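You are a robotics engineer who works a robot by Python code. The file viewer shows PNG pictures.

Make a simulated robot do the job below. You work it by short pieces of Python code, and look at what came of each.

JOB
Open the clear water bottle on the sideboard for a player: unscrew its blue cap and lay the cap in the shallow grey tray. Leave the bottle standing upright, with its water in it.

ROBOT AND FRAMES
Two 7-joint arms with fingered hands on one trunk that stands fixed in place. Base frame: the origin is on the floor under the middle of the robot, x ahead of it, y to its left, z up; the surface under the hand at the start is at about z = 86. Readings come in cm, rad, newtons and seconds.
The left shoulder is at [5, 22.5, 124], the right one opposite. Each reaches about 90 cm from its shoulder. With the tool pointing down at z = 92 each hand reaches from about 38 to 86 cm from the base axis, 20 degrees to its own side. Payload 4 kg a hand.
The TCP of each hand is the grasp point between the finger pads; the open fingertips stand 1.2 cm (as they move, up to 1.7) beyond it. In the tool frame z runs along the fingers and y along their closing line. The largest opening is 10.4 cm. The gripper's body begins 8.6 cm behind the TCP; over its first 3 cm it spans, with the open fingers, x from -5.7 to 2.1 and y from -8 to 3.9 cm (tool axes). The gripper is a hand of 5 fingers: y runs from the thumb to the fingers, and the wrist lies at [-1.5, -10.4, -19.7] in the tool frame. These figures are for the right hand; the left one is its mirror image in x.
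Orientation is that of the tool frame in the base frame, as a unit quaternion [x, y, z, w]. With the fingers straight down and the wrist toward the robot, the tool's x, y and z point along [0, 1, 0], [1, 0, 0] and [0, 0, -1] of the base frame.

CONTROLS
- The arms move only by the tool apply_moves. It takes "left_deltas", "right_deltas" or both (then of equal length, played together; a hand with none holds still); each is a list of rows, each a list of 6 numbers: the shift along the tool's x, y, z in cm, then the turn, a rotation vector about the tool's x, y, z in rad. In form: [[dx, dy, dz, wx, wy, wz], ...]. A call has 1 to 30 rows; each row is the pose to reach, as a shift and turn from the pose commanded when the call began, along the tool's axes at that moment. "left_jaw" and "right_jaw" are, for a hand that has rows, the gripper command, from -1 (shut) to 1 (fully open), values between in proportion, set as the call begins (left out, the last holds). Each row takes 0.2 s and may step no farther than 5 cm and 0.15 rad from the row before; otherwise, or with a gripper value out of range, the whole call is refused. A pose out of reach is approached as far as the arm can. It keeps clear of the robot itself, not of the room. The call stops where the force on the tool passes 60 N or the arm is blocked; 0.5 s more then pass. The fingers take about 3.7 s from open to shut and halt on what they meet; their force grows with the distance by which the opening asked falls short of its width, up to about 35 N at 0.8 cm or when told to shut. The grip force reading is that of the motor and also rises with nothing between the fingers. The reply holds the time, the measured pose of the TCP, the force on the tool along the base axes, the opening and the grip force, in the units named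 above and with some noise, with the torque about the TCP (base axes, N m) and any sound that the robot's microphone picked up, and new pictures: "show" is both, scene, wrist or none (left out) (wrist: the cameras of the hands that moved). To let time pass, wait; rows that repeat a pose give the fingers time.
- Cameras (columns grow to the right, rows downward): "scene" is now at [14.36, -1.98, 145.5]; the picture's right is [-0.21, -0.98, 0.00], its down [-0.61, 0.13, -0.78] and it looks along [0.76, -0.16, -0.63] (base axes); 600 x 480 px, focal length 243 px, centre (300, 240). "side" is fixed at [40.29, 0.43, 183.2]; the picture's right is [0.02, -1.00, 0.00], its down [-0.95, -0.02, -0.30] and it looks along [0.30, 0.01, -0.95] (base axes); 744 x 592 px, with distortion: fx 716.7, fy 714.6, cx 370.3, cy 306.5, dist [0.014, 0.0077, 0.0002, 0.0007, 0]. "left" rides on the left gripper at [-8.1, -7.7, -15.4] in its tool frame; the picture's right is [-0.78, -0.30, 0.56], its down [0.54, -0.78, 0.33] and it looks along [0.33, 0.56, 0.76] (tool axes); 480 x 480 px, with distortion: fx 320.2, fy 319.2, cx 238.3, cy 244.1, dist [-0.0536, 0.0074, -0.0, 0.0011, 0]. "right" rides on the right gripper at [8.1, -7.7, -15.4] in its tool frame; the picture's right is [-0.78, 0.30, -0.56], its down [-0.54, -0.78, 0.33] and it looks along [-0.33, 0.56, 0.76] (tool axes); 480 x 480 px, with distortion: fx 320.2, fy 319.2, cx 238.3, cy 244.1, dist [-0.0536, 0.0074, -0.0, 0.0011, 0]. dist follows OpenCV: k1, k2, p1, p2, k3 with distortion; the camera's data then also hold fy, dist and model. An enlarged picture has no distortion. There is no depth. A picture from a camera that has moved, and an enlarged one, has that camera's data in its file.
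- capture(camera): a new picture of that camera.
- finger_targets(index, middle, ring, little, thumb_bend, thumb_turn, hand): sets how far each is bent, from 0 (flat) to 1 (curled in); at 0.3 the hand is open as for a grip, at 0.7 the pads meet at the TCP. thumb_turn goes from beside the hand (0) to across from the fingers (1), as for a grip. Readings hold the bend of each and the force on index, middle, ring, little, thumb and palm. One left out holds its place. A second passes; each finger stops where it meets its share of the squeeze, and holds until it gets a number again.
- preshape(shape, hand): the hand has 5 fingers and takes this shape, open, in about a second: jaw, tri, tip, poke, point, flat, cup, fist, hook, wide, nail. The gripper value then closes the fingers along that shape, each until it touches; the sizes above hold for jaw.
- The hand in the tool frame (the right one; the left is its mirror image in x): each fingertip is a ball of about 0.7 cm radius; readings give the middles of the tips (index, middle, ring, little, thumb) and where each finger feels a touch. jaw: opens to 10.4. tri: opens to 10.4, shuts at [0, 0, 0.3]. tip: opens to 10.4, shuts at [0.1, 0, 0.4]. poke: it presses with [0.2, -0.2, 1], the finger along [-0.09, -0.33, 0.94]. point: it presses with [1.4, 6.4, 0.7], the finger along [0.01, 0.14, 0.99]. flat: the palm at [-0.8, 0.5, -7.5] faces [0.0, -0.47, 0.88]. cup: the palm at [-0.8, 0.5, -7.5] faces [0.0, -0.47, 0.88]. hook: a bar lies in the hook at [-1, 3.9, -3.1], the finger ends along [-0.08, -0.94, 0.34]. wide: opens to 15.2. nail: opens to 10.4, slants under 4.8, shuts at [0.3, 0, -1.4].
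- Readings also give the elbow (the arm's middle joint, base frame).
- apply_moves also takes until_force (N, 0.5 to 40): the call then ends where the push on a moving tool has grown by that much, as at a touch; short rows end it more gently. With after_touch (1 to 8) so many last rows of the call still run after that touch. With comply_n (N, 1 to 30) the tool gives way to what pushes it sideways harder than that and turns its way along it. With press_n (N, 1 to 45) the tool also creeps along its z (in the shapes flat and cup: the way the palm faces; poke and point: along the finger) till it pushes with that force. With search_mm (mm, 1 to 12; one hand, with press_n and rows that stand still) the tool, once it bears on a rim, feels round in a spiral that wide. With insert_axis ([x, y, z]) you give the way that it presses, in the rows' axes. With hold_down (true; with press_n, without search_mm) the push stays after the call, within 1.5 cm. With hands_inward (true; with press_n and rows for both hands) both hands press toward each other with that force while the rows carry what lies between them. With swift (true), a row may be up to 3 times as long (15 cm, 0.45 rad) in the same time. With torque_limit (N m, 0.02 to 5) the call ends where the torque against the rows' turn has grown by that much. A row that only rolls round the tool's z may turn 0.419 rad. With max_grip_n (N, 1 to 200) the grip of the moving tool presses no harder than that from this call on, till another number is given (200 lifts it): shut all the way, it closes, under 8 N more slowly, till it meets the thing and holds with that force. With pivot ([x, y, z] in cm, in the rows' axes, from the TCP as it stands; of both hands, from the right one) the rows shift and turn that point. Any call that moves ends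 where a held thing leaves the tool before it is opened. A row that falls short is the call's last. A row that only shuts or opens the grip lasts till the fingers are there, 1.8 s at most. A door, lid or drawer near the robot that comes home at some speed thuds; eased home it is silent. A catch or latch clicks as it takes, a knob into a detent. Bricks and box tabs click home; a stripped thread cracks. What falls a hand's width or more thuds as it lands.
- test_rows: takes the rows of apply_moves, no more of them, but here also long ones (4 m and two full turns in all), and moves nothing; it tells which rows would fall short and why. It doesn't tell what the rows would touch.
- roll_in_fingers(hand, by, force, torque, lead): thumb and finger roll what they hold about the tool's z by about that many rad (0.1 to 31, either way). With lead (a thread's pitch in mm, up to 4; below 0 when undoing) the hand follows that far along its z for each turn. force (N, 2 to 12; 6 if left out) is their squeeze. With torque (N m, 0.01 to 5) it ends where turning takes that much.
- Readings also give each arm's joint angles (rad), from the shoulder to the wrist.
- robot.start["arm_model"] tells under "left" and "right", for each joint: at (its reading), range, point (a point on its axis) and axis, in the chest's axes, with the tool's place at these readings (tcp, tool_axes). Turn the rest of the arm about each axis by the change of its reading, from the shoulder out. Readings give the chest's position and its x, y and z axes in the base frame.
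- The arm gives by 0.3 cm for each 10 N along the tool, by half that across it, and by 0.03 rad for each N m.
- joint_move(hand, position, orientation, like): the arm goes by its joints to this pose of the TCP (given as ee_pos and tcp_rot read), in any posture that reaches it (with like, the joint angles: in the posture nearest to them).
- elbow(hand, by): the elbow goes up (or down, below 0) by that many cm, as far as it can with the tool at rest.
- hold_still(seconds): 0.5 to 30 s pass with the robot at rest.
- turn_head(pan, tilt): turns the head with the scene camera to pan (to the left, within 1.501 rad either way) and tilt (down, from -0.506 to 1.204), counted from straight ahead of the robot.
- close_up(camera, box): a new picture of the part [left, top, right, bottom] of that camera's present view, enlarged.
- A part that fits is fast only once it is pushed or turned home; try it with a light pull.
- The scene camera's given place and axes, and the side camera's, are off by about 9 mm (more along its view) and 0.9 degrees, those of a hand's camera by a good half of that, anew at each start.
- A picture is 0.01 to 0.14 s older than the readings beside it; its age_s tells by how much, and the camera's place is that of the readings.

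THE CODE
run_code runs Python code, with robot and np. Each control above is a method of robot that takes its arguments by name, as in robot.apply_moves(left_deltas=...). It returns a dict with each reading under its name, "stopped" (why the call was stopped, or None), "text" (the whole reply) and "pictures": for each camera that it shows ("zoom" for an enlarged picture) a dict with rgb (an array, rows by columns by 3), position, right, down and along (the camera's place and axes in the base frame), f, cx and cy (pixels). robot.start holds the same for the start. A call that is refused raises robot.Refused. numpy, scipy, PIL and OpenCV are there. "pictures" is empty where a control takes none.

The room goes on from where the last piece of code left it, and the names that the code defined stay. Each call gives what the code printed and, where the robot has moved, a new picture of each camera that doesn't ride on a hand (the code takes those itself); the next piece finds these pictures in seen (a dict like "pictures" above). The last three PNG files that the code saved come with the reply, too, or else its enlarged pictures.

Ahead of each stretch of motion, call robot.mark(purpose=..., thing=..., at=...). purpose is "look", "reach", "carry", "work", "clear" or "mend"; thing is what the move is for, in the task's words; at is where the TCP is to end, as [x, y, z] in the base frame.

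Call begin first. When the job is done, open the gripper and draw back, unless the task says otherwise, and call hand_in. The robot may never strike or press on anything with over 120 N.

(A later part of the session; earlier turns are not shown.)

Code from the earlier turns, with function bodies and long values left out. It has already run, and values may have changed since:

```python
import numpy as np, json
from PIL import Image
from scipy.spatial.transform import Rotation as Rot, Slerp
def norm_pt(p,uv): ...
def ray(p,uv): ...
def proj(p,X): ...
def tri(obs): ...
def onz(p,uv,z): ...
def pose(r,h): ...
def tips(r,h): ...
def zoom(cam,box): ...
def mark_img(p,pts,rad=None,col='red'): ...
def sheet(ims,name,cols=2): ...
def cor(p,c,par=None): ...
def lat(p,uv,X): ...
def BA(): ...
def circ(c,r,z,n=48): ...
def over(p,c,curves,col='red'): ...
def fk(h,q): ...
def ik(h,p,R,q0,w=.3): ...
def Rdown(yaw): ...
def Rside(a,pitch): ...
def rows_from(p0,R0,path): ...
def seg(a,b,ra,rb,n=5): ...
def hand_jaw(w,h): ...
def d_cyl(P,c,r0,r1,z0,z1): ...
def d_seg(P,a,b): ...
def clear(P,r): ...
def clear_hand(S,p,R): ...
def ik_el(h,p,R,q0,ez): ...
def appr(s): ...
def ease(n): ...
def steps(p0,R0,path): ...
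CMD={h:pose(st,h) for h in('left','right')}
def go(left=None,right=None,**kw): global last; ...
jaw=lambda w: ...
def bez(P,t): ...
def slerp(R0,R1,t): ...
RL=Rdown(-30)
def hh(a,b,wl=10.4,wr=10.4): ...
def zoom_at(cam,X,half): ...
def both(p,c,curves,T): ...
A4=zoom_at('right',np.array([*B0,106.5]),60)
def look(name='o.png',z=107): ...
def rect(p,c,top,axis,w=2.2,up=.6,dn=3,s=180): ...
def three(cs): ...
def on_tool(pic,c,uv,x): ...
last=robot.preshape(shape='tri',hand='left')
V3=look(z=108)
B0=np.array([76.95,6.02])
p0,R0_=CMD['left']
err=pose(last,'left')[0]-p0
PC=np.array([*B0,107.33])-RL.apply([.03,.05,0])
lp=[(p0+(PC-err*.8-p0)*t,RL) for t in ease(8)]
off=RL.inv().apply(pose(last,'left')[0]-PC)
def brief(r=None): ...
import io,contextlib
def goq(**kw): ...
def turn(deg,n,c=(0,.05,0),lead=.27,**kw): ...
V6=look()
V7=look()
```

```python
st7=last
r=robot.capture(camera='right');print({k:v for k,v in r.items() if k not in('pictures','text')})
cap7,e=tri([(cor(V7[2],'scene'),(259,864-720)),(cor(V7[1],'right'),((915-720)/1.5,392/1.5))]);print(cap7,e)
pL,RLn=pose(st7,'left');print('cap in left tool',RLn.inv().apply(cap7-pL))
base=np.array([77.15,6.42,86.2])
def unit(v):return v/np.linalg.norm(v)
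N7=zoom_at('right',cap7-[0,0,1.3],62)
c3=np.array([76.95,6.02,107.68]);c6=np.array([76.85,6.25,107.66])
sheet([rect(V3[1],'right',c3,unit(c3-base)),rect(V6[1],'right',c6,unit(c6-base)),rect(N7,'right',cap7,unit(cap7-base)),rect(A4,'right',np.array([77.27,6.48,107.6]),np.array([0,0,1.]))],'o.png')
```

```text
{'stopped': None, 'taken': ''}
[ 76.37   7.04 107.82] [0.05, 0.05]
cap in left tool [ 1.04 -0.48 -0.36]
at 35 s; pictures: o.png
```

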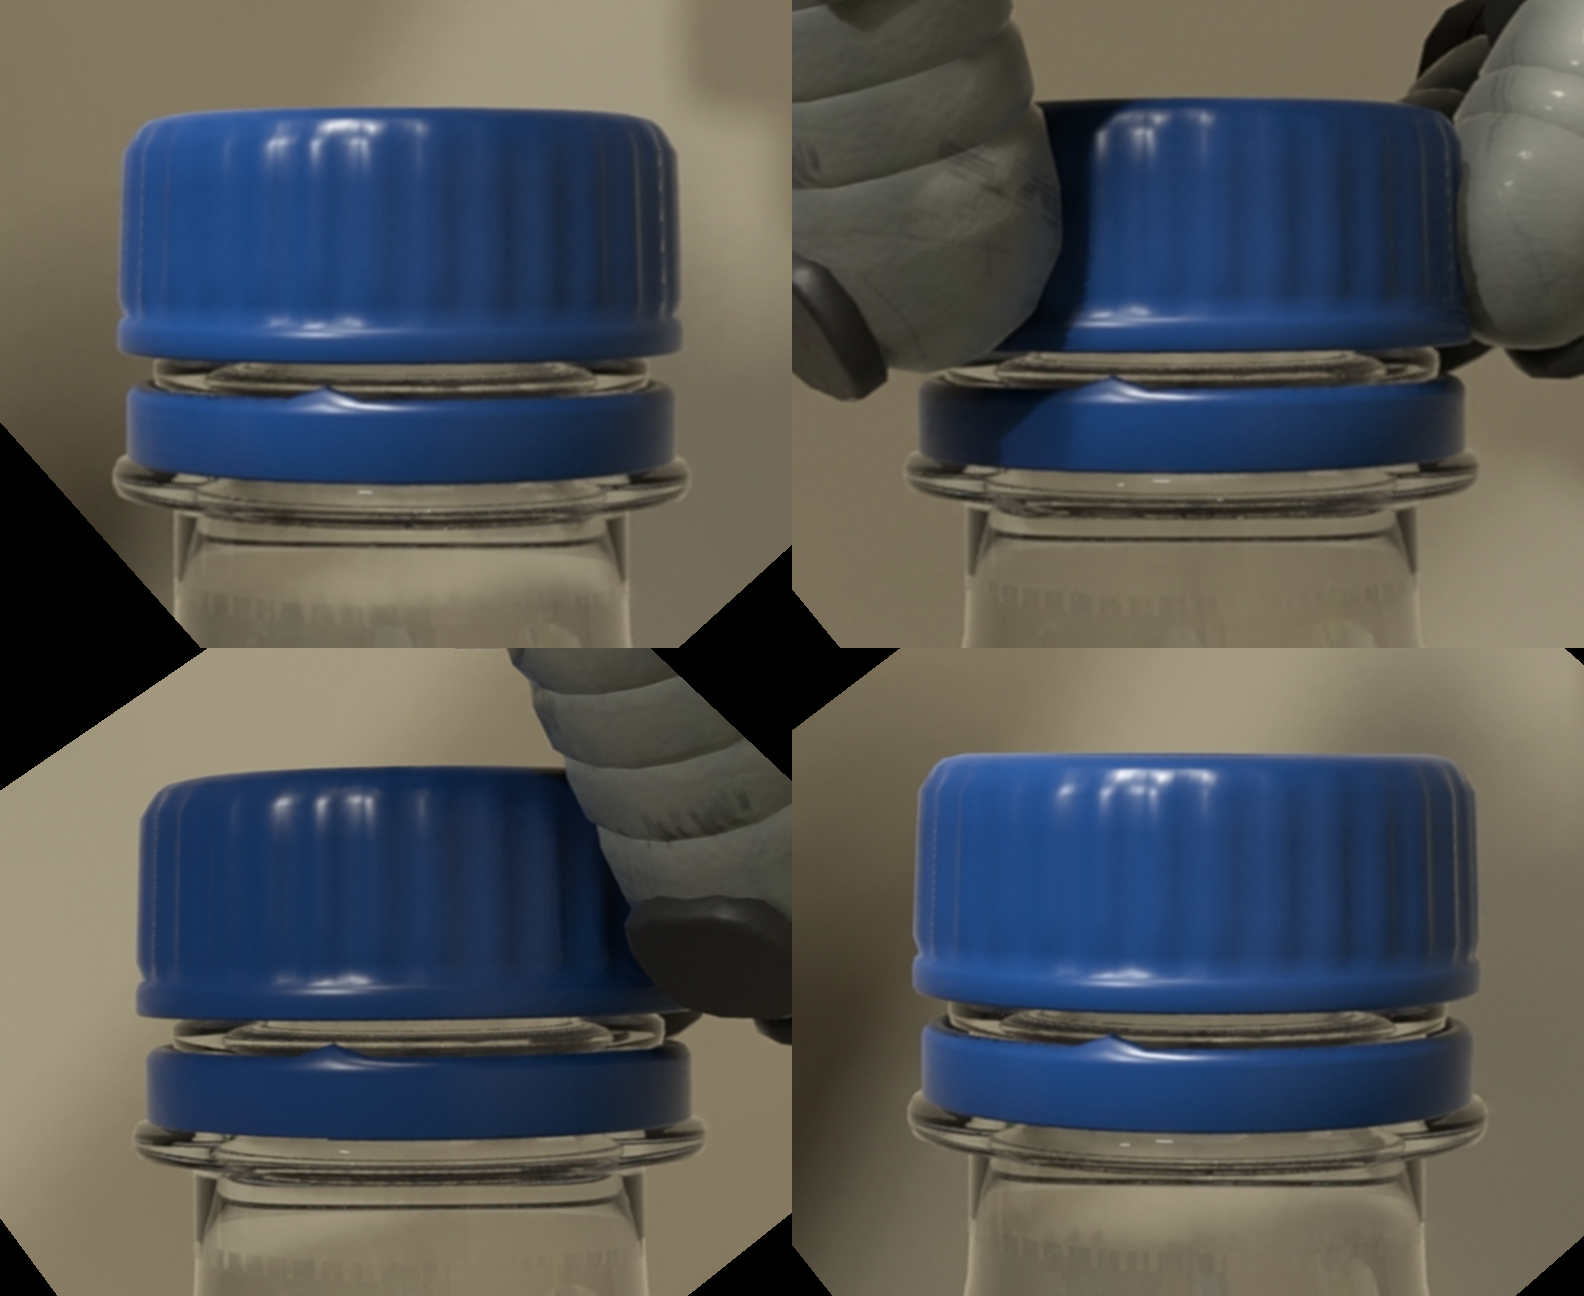

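```python
p0,R0_=CMD['left'];PH=p0+[0,0.2,3.4]
lp=[(p0+(PH-p0)*t**1.5,R0_) for t in ease(8)]
robot.mark(purpose='mend',thing='blue cap',at=PH.tolist())
goq(left=lp,left_jaw=jaw(7),max_grip_n=35)
last=robot.preshape(shape='tip',hand='left');brief()
V8=look(z=107.5)
for pit in(15,25):
    q=np.array(last['left_joint angles'])
    def Rl(yaw,beta): return Rdown(yaw)*Rot.from_euler('y',-beta,degrees=True)
    for b in np.linspace(0,90-pit,6):q,e=ik('left',np.array([*B0,108]),Rl(0,b),q,.05)
    print(Rl(0,90-pit).as_matrix())
    for yaw in(-10,0,10,20,30,40,50,60):
        R=Rl(yaw,90-pit);p=np.array([*B0,107]);q,e=ik('left',p,R,q,.05)
        print(pit,yaw,q,round(e,2),fk('left',q)[2][3],clear_hand(hand_jaw(4,'left'),p,R),hh((p,R),CMD['right'],4,4))
```

```text
time 37.8
stopped None
left_ee_pos [76.82, 6.22, 110.86]
left_contact_force [-0.2, 1.0, 0.0]
left_torque [-0.01, 0.01, -0.02]
left_gripper_width 6.89
left_grasp_force 0.1
left_finger forces [0.1, 0.1, 0.0, 0.1, 0.0, 0.0]
left_fingertips [[-0.9, 4.19, 0.46], [0.74, 4.26, 0.35], [2.47, -0.68, -5.58], [3.62, -0.75, -6.2], [-0.02, -4.3, 0.27]]
left_touch None
right_contact_force [0.6, -1.4, 2.4]
right_torque [-0.01, -0.17, -0.01]
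right_gripper_width 3.42
right_finger forces [16.7, 5.6, 4.6, 2.6, 30.0, 0.0]
["left joints allow a turn about the tool's z of: [0.873, -0.698]"]
time 38.7
stopped None
left_ee_pos [76.81, 6.21, 110.87]
left_contact_force [0.4, -0.9, 0.1]
left_torque [0.01, 0.01, 0.0]
left_gripper_width 9.34
left_grasp_force 0.0
left_finger forces [0.1, 0.0, 0.0, 0.0, 0.1, 0.0]
left_fingertips [[0.0, 5.61, 0.31], [0.88, -0.45, -4.52], [2.47, -0.68, -5.58], [3.62, -0.75, -6.2], [-0.05, -5.91, 0.19]]
left_touch None
right_contact_force [1.3, 0.8, 2.1]
right_torque [0.06, -0.16, -0.01]
right_gripper_width 3.42
right_finger forces [15.3, 6.3, 5.0, 2.9, 29.5, 0.1]
[]
[[ 0.    1.    0.  ]
 [ 0.26  0.   -0.97]
 [-0.97  0.   -0.26]]
15 -10 [ 1.11  0.15 -0.29  0.55  1.63 -1.09  0.03] 0.0 [ 36.98  27.08 110.39] {'cup': 6.9, 'bottle': 0.2, 'tube': 10.2, 'balls': 23.3, 'table': 16.2, 'wall': 3.9, 'tray': 21.9} 5.3
15 0 [ 0.94  0.2  -0.32  0.9   1.48 -0.89  0.31] 0.0 [ 34.04  28.68 105.35] {'cup': 6.7, 'bottle': 0.2, 'tube': 10.7, 'balls': 23.0, 'table': 16.2, 'wall': 4.6, 'tray': 21.7} 5.5
15 10 [ 0.84  0.21 -0.33  1.12  1.23 -0.73  0.61] 0.0 [ 31.81  29.11 102.39] {'cup': 6.4, 'bottle': 0.2, 'tube': 11.2, 'balls': 22.8, 'table': 16.2, 'wall': 5.5, 'tray': 21.5} 5.7
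15 20 [ 0.74  0.15 -0.27  1.27  0.84 -0.68  0.91] 0.0 [29.93 27.09 99.78] {'cup': 6.1, 'bottle': 0.2, 'tube': 10.8, 'balls': 22.6, 'table': 16.2, 'wall': 6.2, 'tray': 21.3} 5.9
15 30 [ 0.67  0.02 -0.17  1.38  0.45 -0.7   1.12] 0.0 [28.2  22.78 97.72] {'cup': 6.0, 'bottle': 0.2, 'tube': 10.4, 'balls': 22.5, 'table': 16.2, 'wall': 6.9, 'tray': 21.2} 6.1
15 40 [ 0.61 -0.14 -0.08  1.44  0.08 -0.71  1.27] 0.0 [26.6  17.5  96.84] {'cup': 5.8, 'bottle': 0.2, 'tube': 10.0, 'balls': 22.4, 'table': 16.2, 'wall': 7.7, 'tray': 21.1} 5.5
15 50 [ 0.59 -0.3   0.01  1.46 -0.28 -0.68  1.41] 0.0 [25.16 12.07 97.28] {'cup': 5.7, 'bottle': 0.2, 'tube': 9.6, 'balls': 22.3, 'table': 16.2, 'wall': 7.8, 'tray': 21.1} 4.1
15 60 [ 0.58 -0.4   0.01  1.43 -0.67 -0.68  1.68] 0.0 [24.36  8.85 98.16] {'cup': 5.7, 'bottle': 0.2, 'tube': 9.3, 'balls': 20.8, 'table': 16.2, 'wall': 8.1, 'tray': 21.1} 2.9
[[ 0.    1.    0.  ]
 [ 0.42  0.   -0.91]
 [-0.91  0.   -0.42]]
25 -10 [ 1.13  0.18 -0.4   0.65  1.52 -1.07  0.11] 0.0 [ 37.03  28.04 110.86] {'cup': 8.2, 'bottle': 0.3, 'tube': 10.2, 'balls': 23.3, 'table': 16.7, 'wall': 3.8, 'tray': 21.9} 5.9
25 0 [ 0.99  0.24 -0.42  0.95  1.35 -0.91  0.42] 0.0 [ 34.67  29.87 106.84] {'cup': 7.7, 'bottle': 0.3, 'tube': 10.6, 'balls': 23.0, 'table': 16.7, 'wall': 4.5, 'tray': 21.7} 6.1
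25 10 [ 0.9   0.25 -0.43  1.15  1.07 -0.81  0.74] 0.0 [ 32.87  30.35 104.23] {'cup': 7.3, 'bottle': 0.3, 'tube': 11.1, 'balls': 22.8, 'table': 16.7, 'wall': 5.5, 'tray': 21.4} 6.4
25 20 [ 0.82  0.21 -0.38  1.29  0.72 -0.8   1.04] 0.0 [ 31.42  28.91 101.86] {'cup': 6.9, 'bottle': 0.3, 'tube': 10.9, 'balls': 22.6, 'table': 16.7, 'wall': 6.2, 'tray': 21.3} 6.6
25 30 [ 0.75  0.12 -0.32  1.39  0.37 -0.84  1.28] 0.0 [30.2  26.03 99.88] {'cup': 6.6, 'bottle': 0.3, 'tube': 10.4, 'balls': 22.4, 'table': 16.7, 'wall': 6.8, 'tray': 21.1} 6.5
25 40 [ 0.71  0.02 -0.29  1.44  0.05 -0.9   1.46] 0.0 [29.21 22.58 98.64] {'cup': 6.4, 'bottle': 0.3, 'tube': 10.0, 'balls': 22.4, 'table': 16.7, 'wall': 7.6, 'tray': 21.0} 5.6
25 50 [ 0.68 -0.08 -0.28  1.45 -0.25 -0.95  1.64] 0.0 [28.52 19.2  98.21] {'cup': 6.2, 'bottle': 0.3, 'tube': 9.6, 'balls': 22.4, 'table': 16.7, 'wall': 7.8, 'tray': 21.0} 4.4
25 60 [ 0.68 -0.16 -0.29  1.42 -0.52 -1.02  1.82] 0.0 [28.27 16.32 98.52] {'cup': 6.2, 'bottle': 0.3, 'tube': 9.3, 'balls': 22.1, 'table': 16.7, 'wall': 8.0, 'tray': 21.1} 3.3
at 40 s; pictures: scene, side, o.png
```

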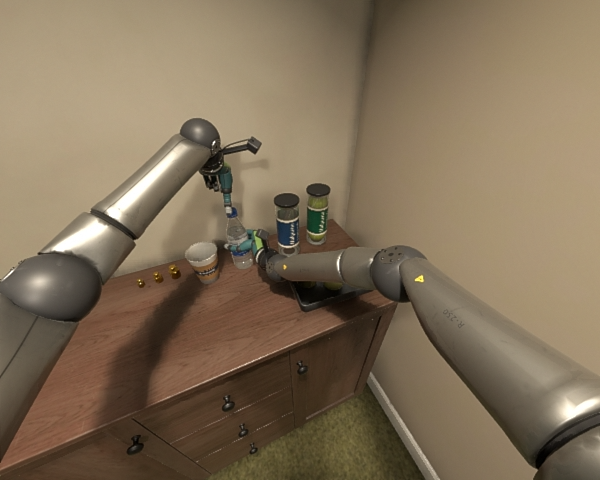

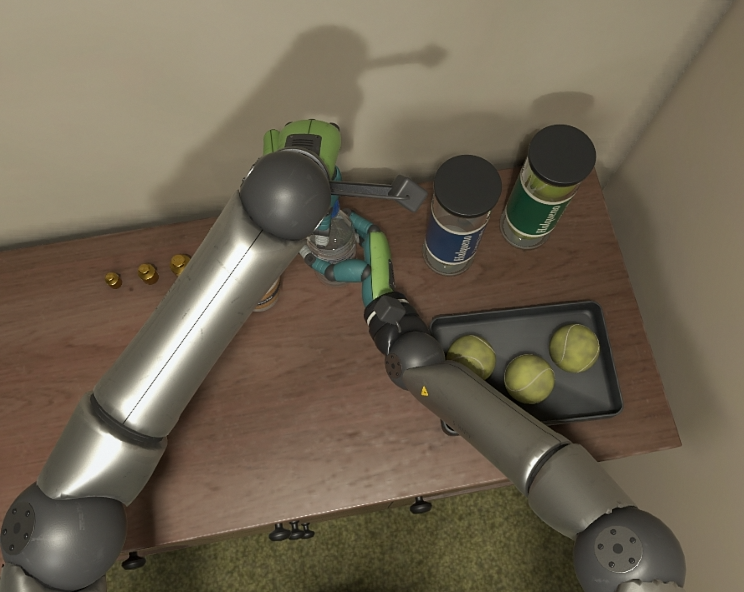

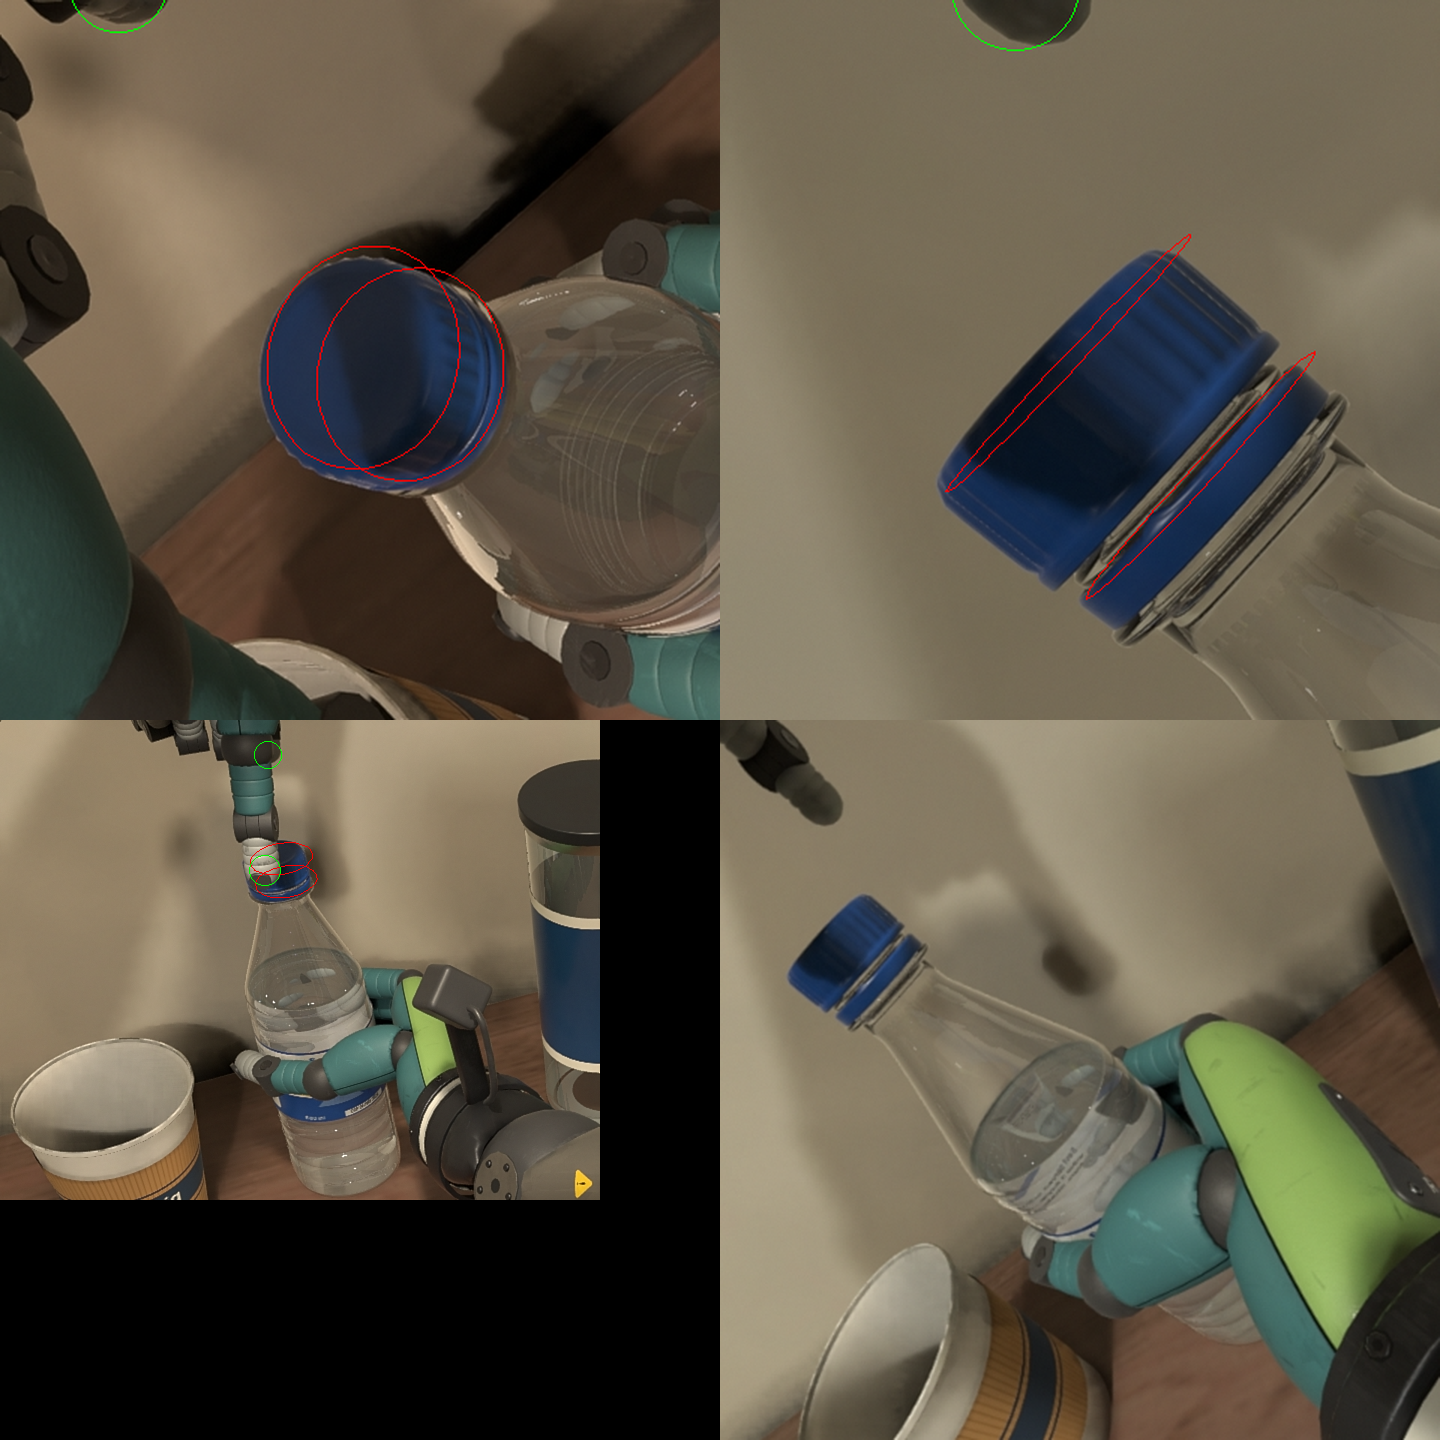

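```python
capT,e=tri([(cor(V8[0],'left'),(351/1.5,364/1.5)),(cor(V8[1],'right'),((1035-720)/1.5,350/1.5))]);print(capT,e)
B0=capT[:2].copy()
p0,R0_=CMD['left'];RS=Rl(-10,72);err=pose(last,'left')[0]-p0
PC=np.array([*B0,capT[2]-.7])-RS.apply([0,.05,.35])
lp=[]
for t in ease(16):
    s=min(1,t*1.12);lp.append((bez([p0,p0+[0,.5,0],PC+[0,.5,3],PC-err*.5],t),Rl(-10*s,72*s)))
print(steps(p0,R0_,lp),PC)
t=robot.test_rows(left_deltas=rows_from(p0,R0_,lp))['text'];print(t)
if t.startswith('every'):
    robot.mark(purpose='reach',thing='blue cap',at=PC.tolist())
    go(left=lp,left_jaw=jaw(4.6))
    print('off',RS.inv().apply(pose(last,'left')[0]-PC))
    V9=look()
```

```text
[ 76.79   6.07 107.85] [0.01, 0.01]
(np.float64(0.54), 0.111) [ 76.8    6.41 107.26]
every row is in reach
left fingertips at the last pose, as now bent (base frame): [[82.5, 5.2, 107.1], [77.2, 11.1, 107.7], [77.1, 12.5, 106.5], [77.2, 13.4, 105.6], [70.9, 7.2, 107.1]]
left err [-0.1  -0.09 -0.13] [0.02 0.01 0.36]
time: 45.5
left_ee_pos: [76.69, 6.33, 107.13]
left_tcp_rot: [0.618, 0.522, -0.449, 0.379]
left_contact_force: [-1.0, 0.6, 0.6]
left_torque: [-0.02, 0.01, -0.01]
left_gripper_width: 4.55
left_grasp_force: 0.1
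left_shape: tip
left_bend: [0.52, 0.93, 0.95, 0.96, 0.53, 1.0]
left_finger forces: [0.0, 0.1, 0.1, 0.0, 0.0, 0.0]
left_fingertips: [[-0.04, 2.99, 0.41], [0.85, -0.5, -4.7], [2.5, -0.68, -5.54], [3.68, -0.83, -6.28], [-0.02, -3.08, 0.3]]
left_joint angles: [1.094, 0.169, -0.318, 0.632, 1.58, -1.079, 0.086]
left_elbow: [36.58, 27.71, 109.73]
right_ee_pos: [78.35, 8.75, 95.42]
right_tcp_rot: [0.652, 0.422, 0.53, -0.34]
right_contact_force: [0.2, -0.1, 2.6]
right_torque: [0.05, -0.04, 0.02]
right_gripper_width: 3.42
right_grasp_force: 26.1
right_shape: jaw
right_bend: [0.61, 0.63, 0.57, 0.53, 0.51, 1.0]
right_finger forces: [15.0, 4.6, 5.0, 2.9, 28.7, 0.1]
right_fingertips: [[0.57, 2.03, 0.34], [-1.09, 1.78, 0.24], [-2.87, 2.43, 0.05], [-4.21, 3.17, -1.3], [0.05, -2.65, 0.2]]
right_touch: [[0.81, 2.87, -2.46], [-1.27, 1.55, -0.15], [-2.79, 2.24, -0.27], [-4.21, 2.74, -1.6], [0.0, -3.09, -2.01]]
right_joint angles: [1.325, 0.073, -2.061, 0.827, -0.735, -0.457, -2.272]
right_elbow: [38.72, -23.03, 114.62]
left joints allow a turn about the tool's z of: [0.349, -1.047]
chest position: [0.08, -0.02, 123.95]
chest axes: [[1.0, 0.0, 0.0001], [0.0, 1.0, 0.0], [-0.0001, 0.0, 1.0]]
head pan, tilt: [-0.209, 0.677]
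off [ 0.09 -0.1   0.13]
at 46 s; pictures: scene, side, o.png
```

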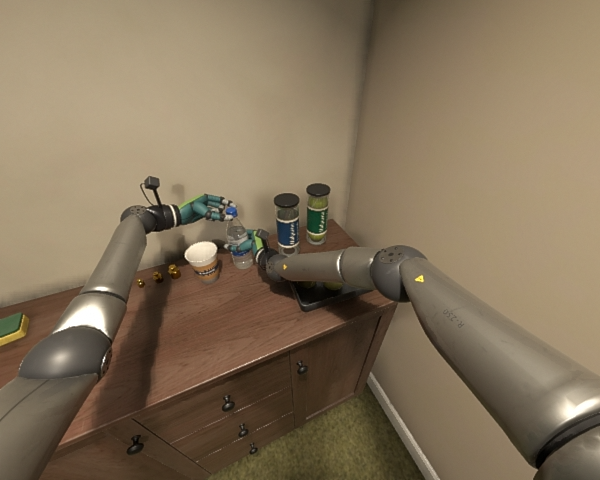

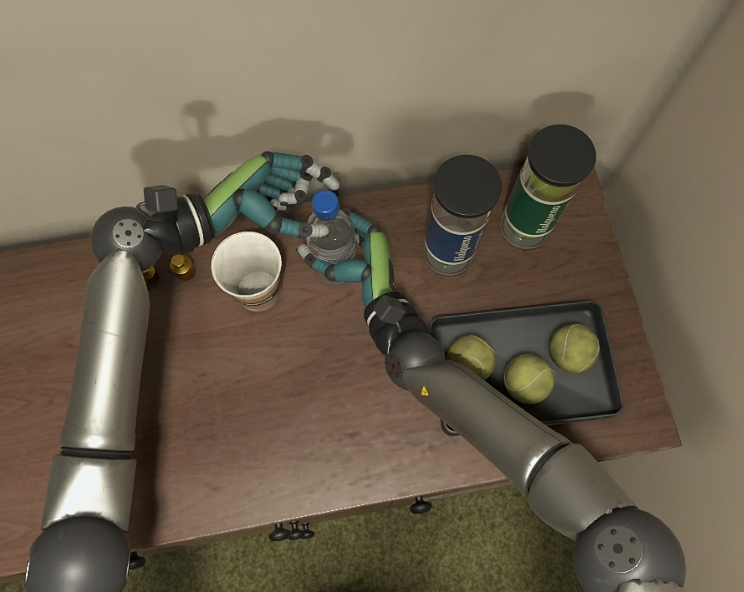

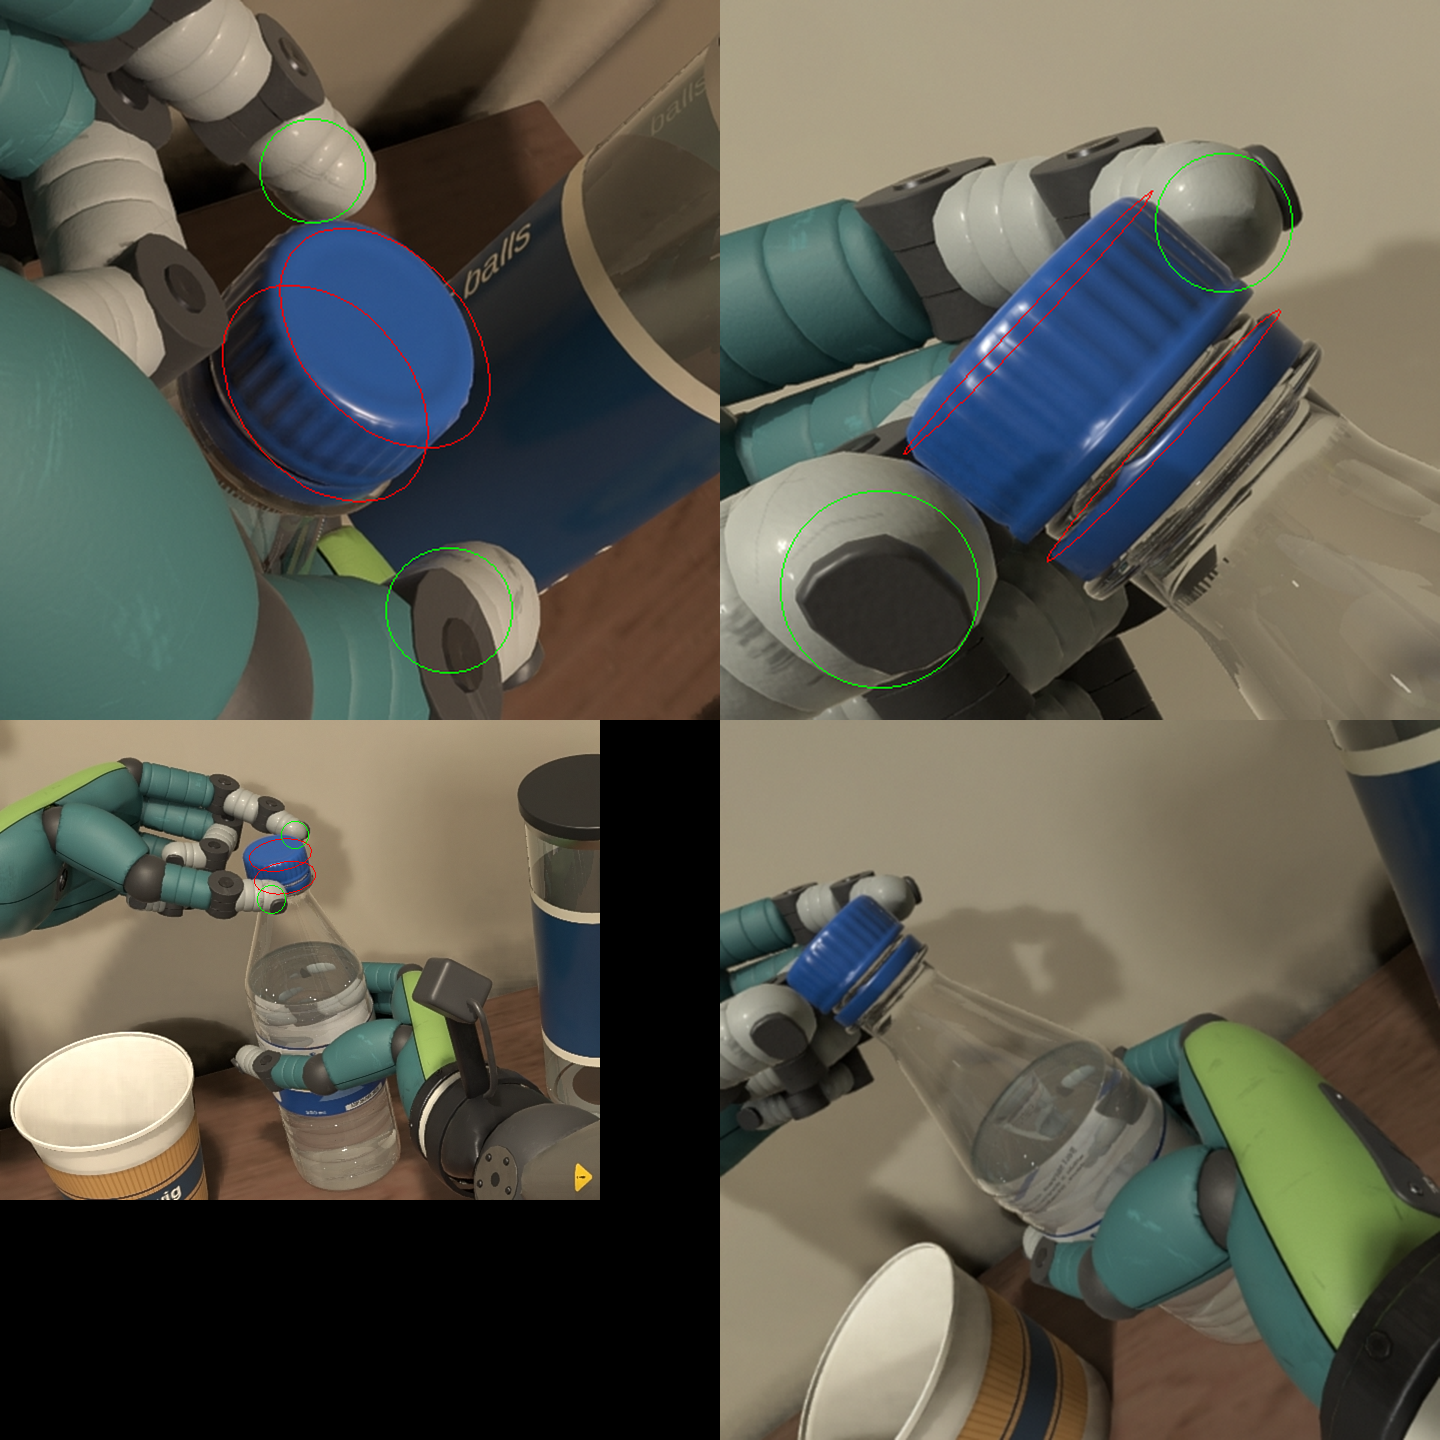

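```python
def look2(name='o.png',z=107):
    X=np.array([*B0,z])
    a=zoom_at('left',X,85);b=zoom_at('right',X,90);c=zoom_at('scene',X,40);d=zoom_at('side',X,49)
    S=Image.new('RGB',(1464,1310))
    S.paste(Image.fromarray(a['rgb']).resize((720,720),Image.LANCZOS),(0,0));S.paste(Image.fromarray(b['rgb']).resize((720,720),Image.LANCZOS),(720,0))
    S.paste(Image.fromarray(c['rgb']),(0,720));S.paste(Image.fromarray(d['rgb']),(720,720));S.save(name)
    return a,b,c,d
def tri4(V,l=None,r=None,s=None,d=None):
    o=[]
    if l:o.append((cor(V[0],'left'),(l[0]/1.5,l[1]/1.5)))
    if r:o.append((cor(V[1],'right'),((r[0]-720)/1.5,r[1]/1.5)))
    if s:o.append((cor(V[2],'scene'),(s[0],s[1]-720)))
    if d:o.append((cor(V[3],'side'),(d[0]-720,d[1]-720)))
    return tri(o)
W0=look2()
```

```text
at 46 s; pictures: o.png
```

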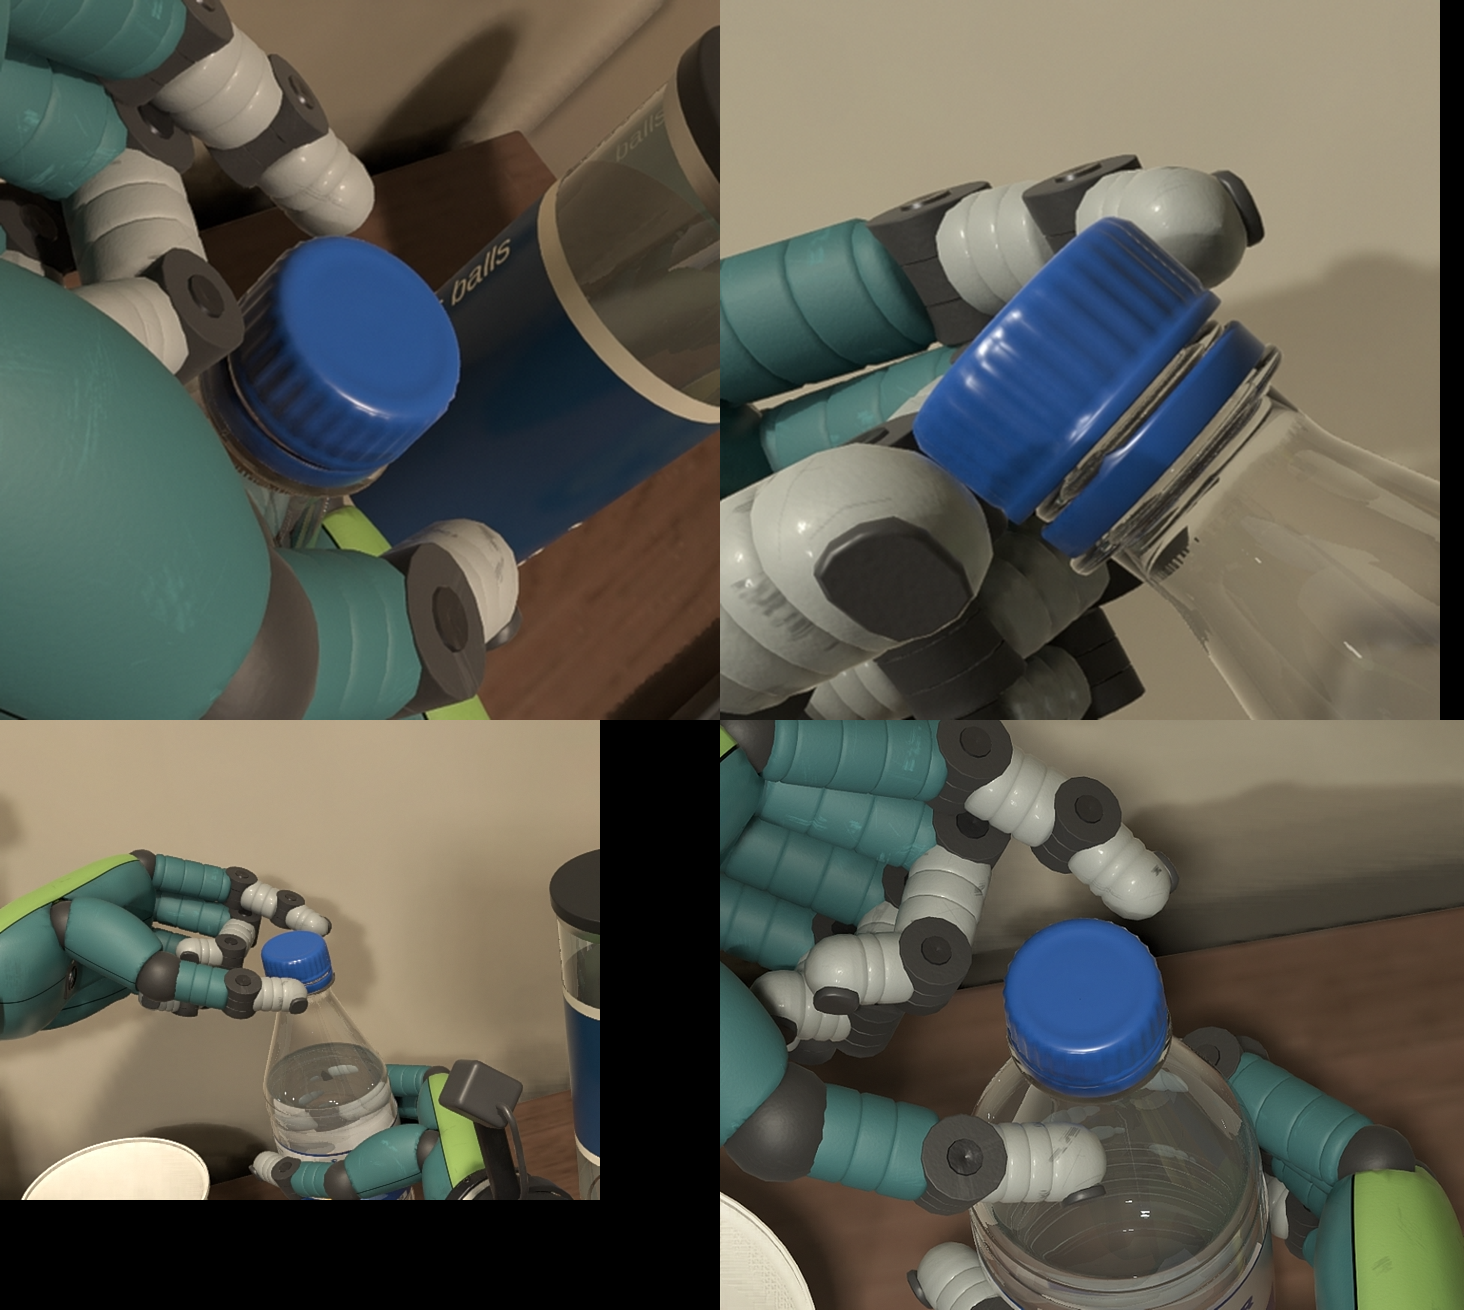

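```python
c,e1=tri4(W0,l=(369,324),r=(1005,312),s=(294,946),d=(1084,986))
i,e2=tri4(W0,l=(332,194),r=(1186,229),s=(316,922),d=(1138,886))
th,e3=tri4(W0,l=(458,582),r=(885,548),s=(287,995),d=(1065,1162))
pL,RLn=pose(last,'left')
print(c,e1,i,e2,th,e3)
for X in(c-[0,0,.68],i,th):print(RLn.inv().apply(X-pL))
print('cap mid - tips mid',c-[0,0,.68]-(i+th)/2, RLn.inv().apply(c-[0,0,.68]-(i+th)/2))
```

```text
[ 77.04   6.31 107.77] [0.12, 0.08, 0.03, 0.04] [ 79.51   5.38 107.3 ] [0.11, 0.12, 0.21, 0.01] [ 73.57   6.54 107.24] [0.13, 0.14, 0.16, 0.03]
[ 0.05  0.34 -0.02]
[-0.31  2.94  0.39]
[-0.2  -3.11  0.26]
cap mid - tips mid [ 0.5   0.35 -0.18] [ 0.31  0.43 -0.35]
at 46 s; pictures: none, as the robot has not moved
```

```python
B0=c[:2].copy()
p0,R0_=CMD['left'];p1=p0+np.array([.3,.36,-.12])
robot.mark(purpose='reach',thing='blue cap',at=p1.tolist())
goq(left=[(p1,R0_),(p1,R0_)],left_jaw=-1,max_grip_n=35)
W1=look2()
```

```text
time 46.4
stopped None
left_ee_pos [76.9, 6.67, 107.01]
left_contact_force [0.5, 0.0, 0.6]
left_torque [-0.01, -0.01, 0.01]
left_gripper_width 3.03
left_grasp_force 0.1
left_finger forces [0.7, 0.0, 0.1, 0.0, 0.1, 0.0]
left_fingertips [[-0.06, 2.33, 0.4], [0.85, -0.5, -4.7], [2.5, -0.68, -5.54], [3.68, -0.83, -6.28], [-0.04, -2.16, 0.32]]
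left_touch [[-0.01, 1.73, 0.35], None, None, None, None]
right_contact_force [-1.4, 0.1, 2.5]
right_torque [0.04, -0.1, -0.02]
right_gripper_width 3.45
right_finger forces [14.6, 4.6, 5.2, 3.0, 29.0, 0.0]
["left joints allow a turn about the tool's z of: [0.175, -0.873]"]
at 46 s; pictures: scene, side, o.png
```

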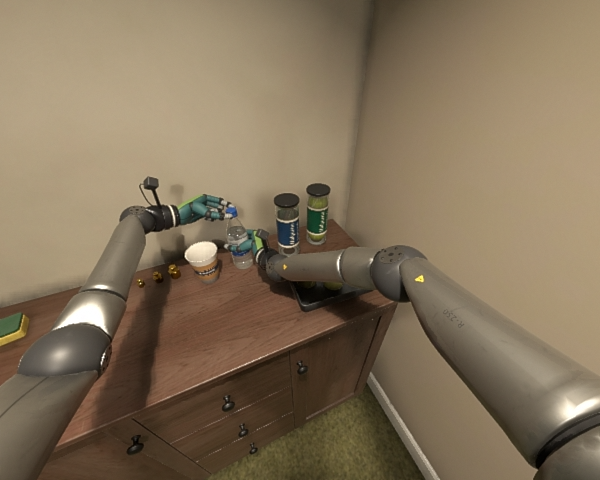

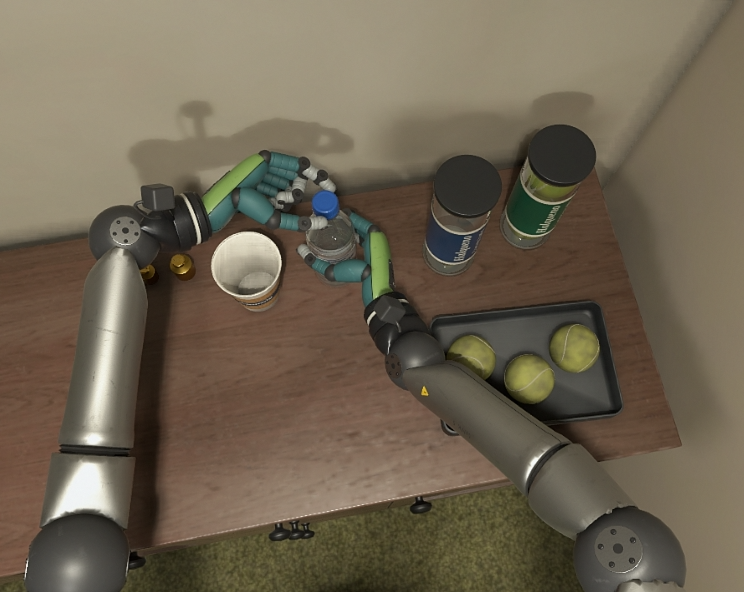

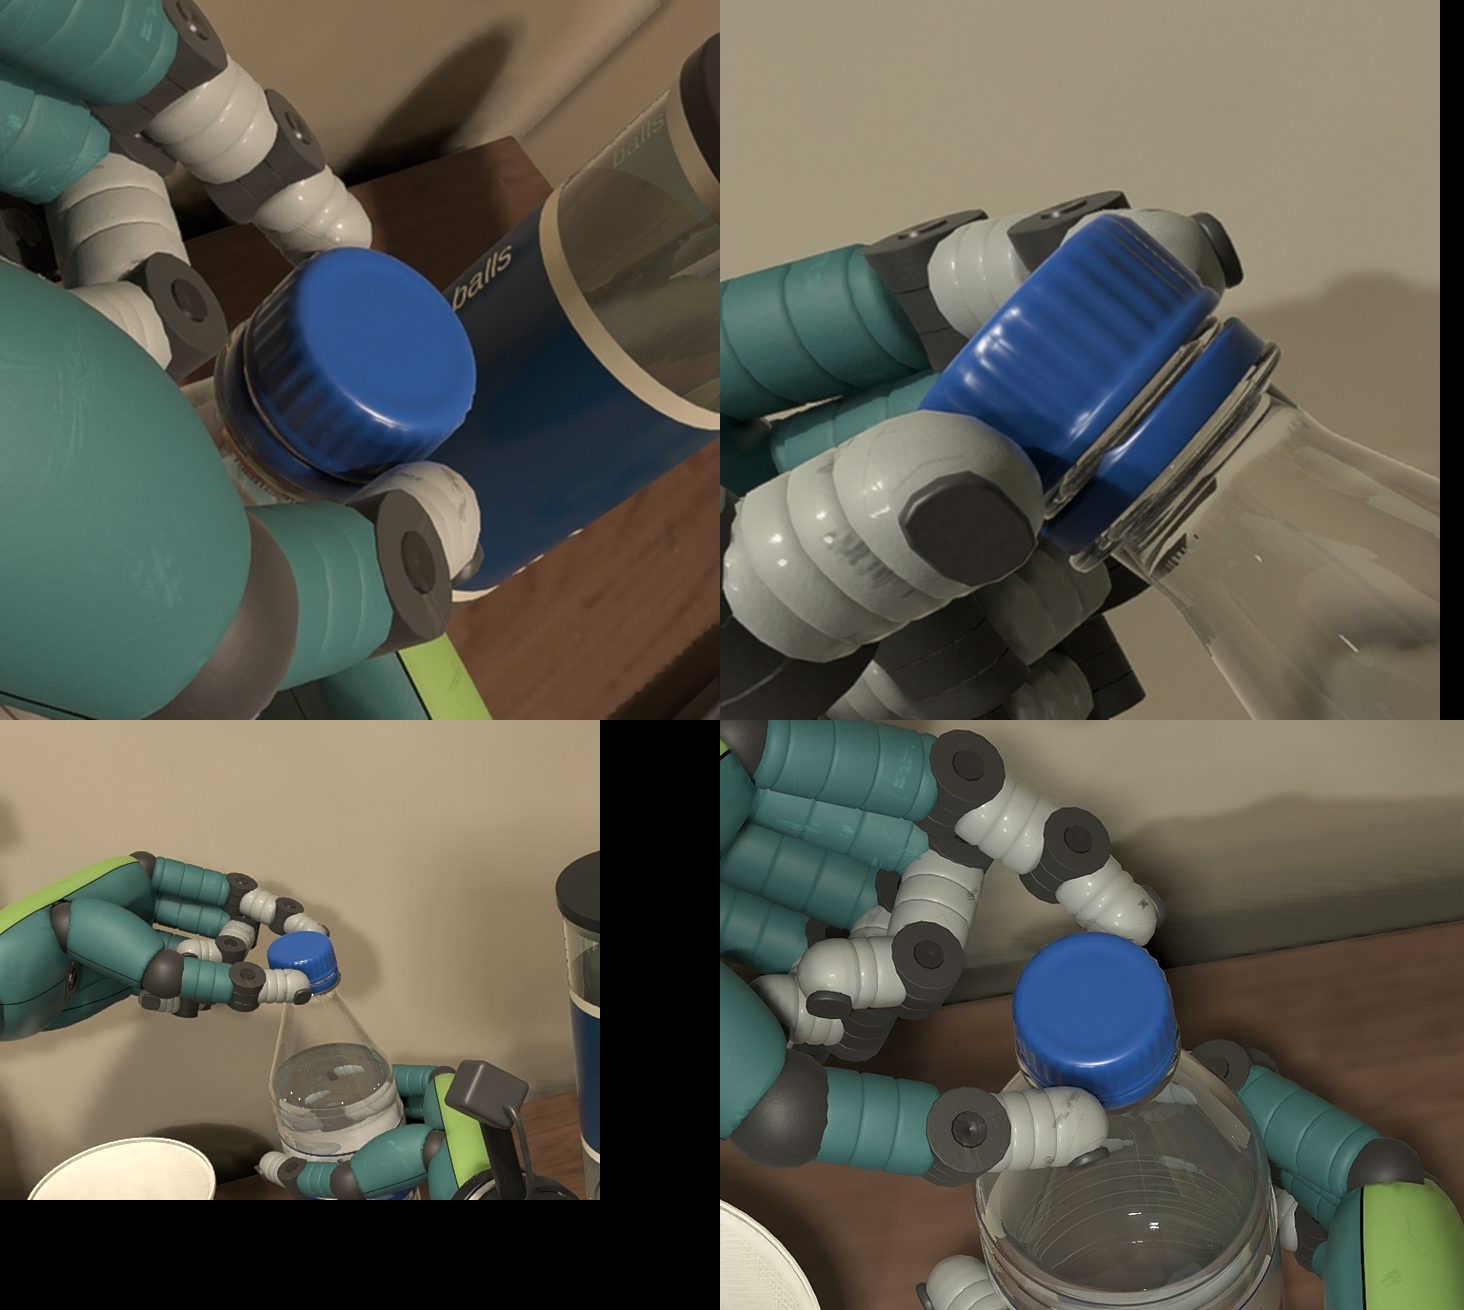

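```python
last=robot.hold_still(seconds=.5);brief()
W2=look2()
```

```text
time 46.9
stopped None
left_ee_pos [76.99, 6.65, 107.06]
left_contact_force [-1.1, -0.1, -0.4]
left_torque [0.02, 0.05, 0.05]
left_gripper_width 2.63
left_grasp_force 35.2
left_finger forces [22.2, 0.1, 0.0, 0.0, 22.2, 0.1]
left_fingertips [[-0.23, 2.08, 0.36], [0.85, -0.39, -4.89], [2.52, -0.67, -5.64], [3.69, -0.81, -6.37], [-0.13, -1.74, 0.29]]
left_touch [[-0.11, 1.65, 0.4], None, None, None, [-0.03, -1.39, 0.43]]
right_contact_force [-0.6, 0.2, 3.3]
right_torque [0.07, -0.04, -0.04]
right_gripper_width 3.39
right_finger forces [15.5, 4.0, 5.1, 2.2, 28.7, 0.0]
[]
at 47 s; pictures: scene, side, o.png
```

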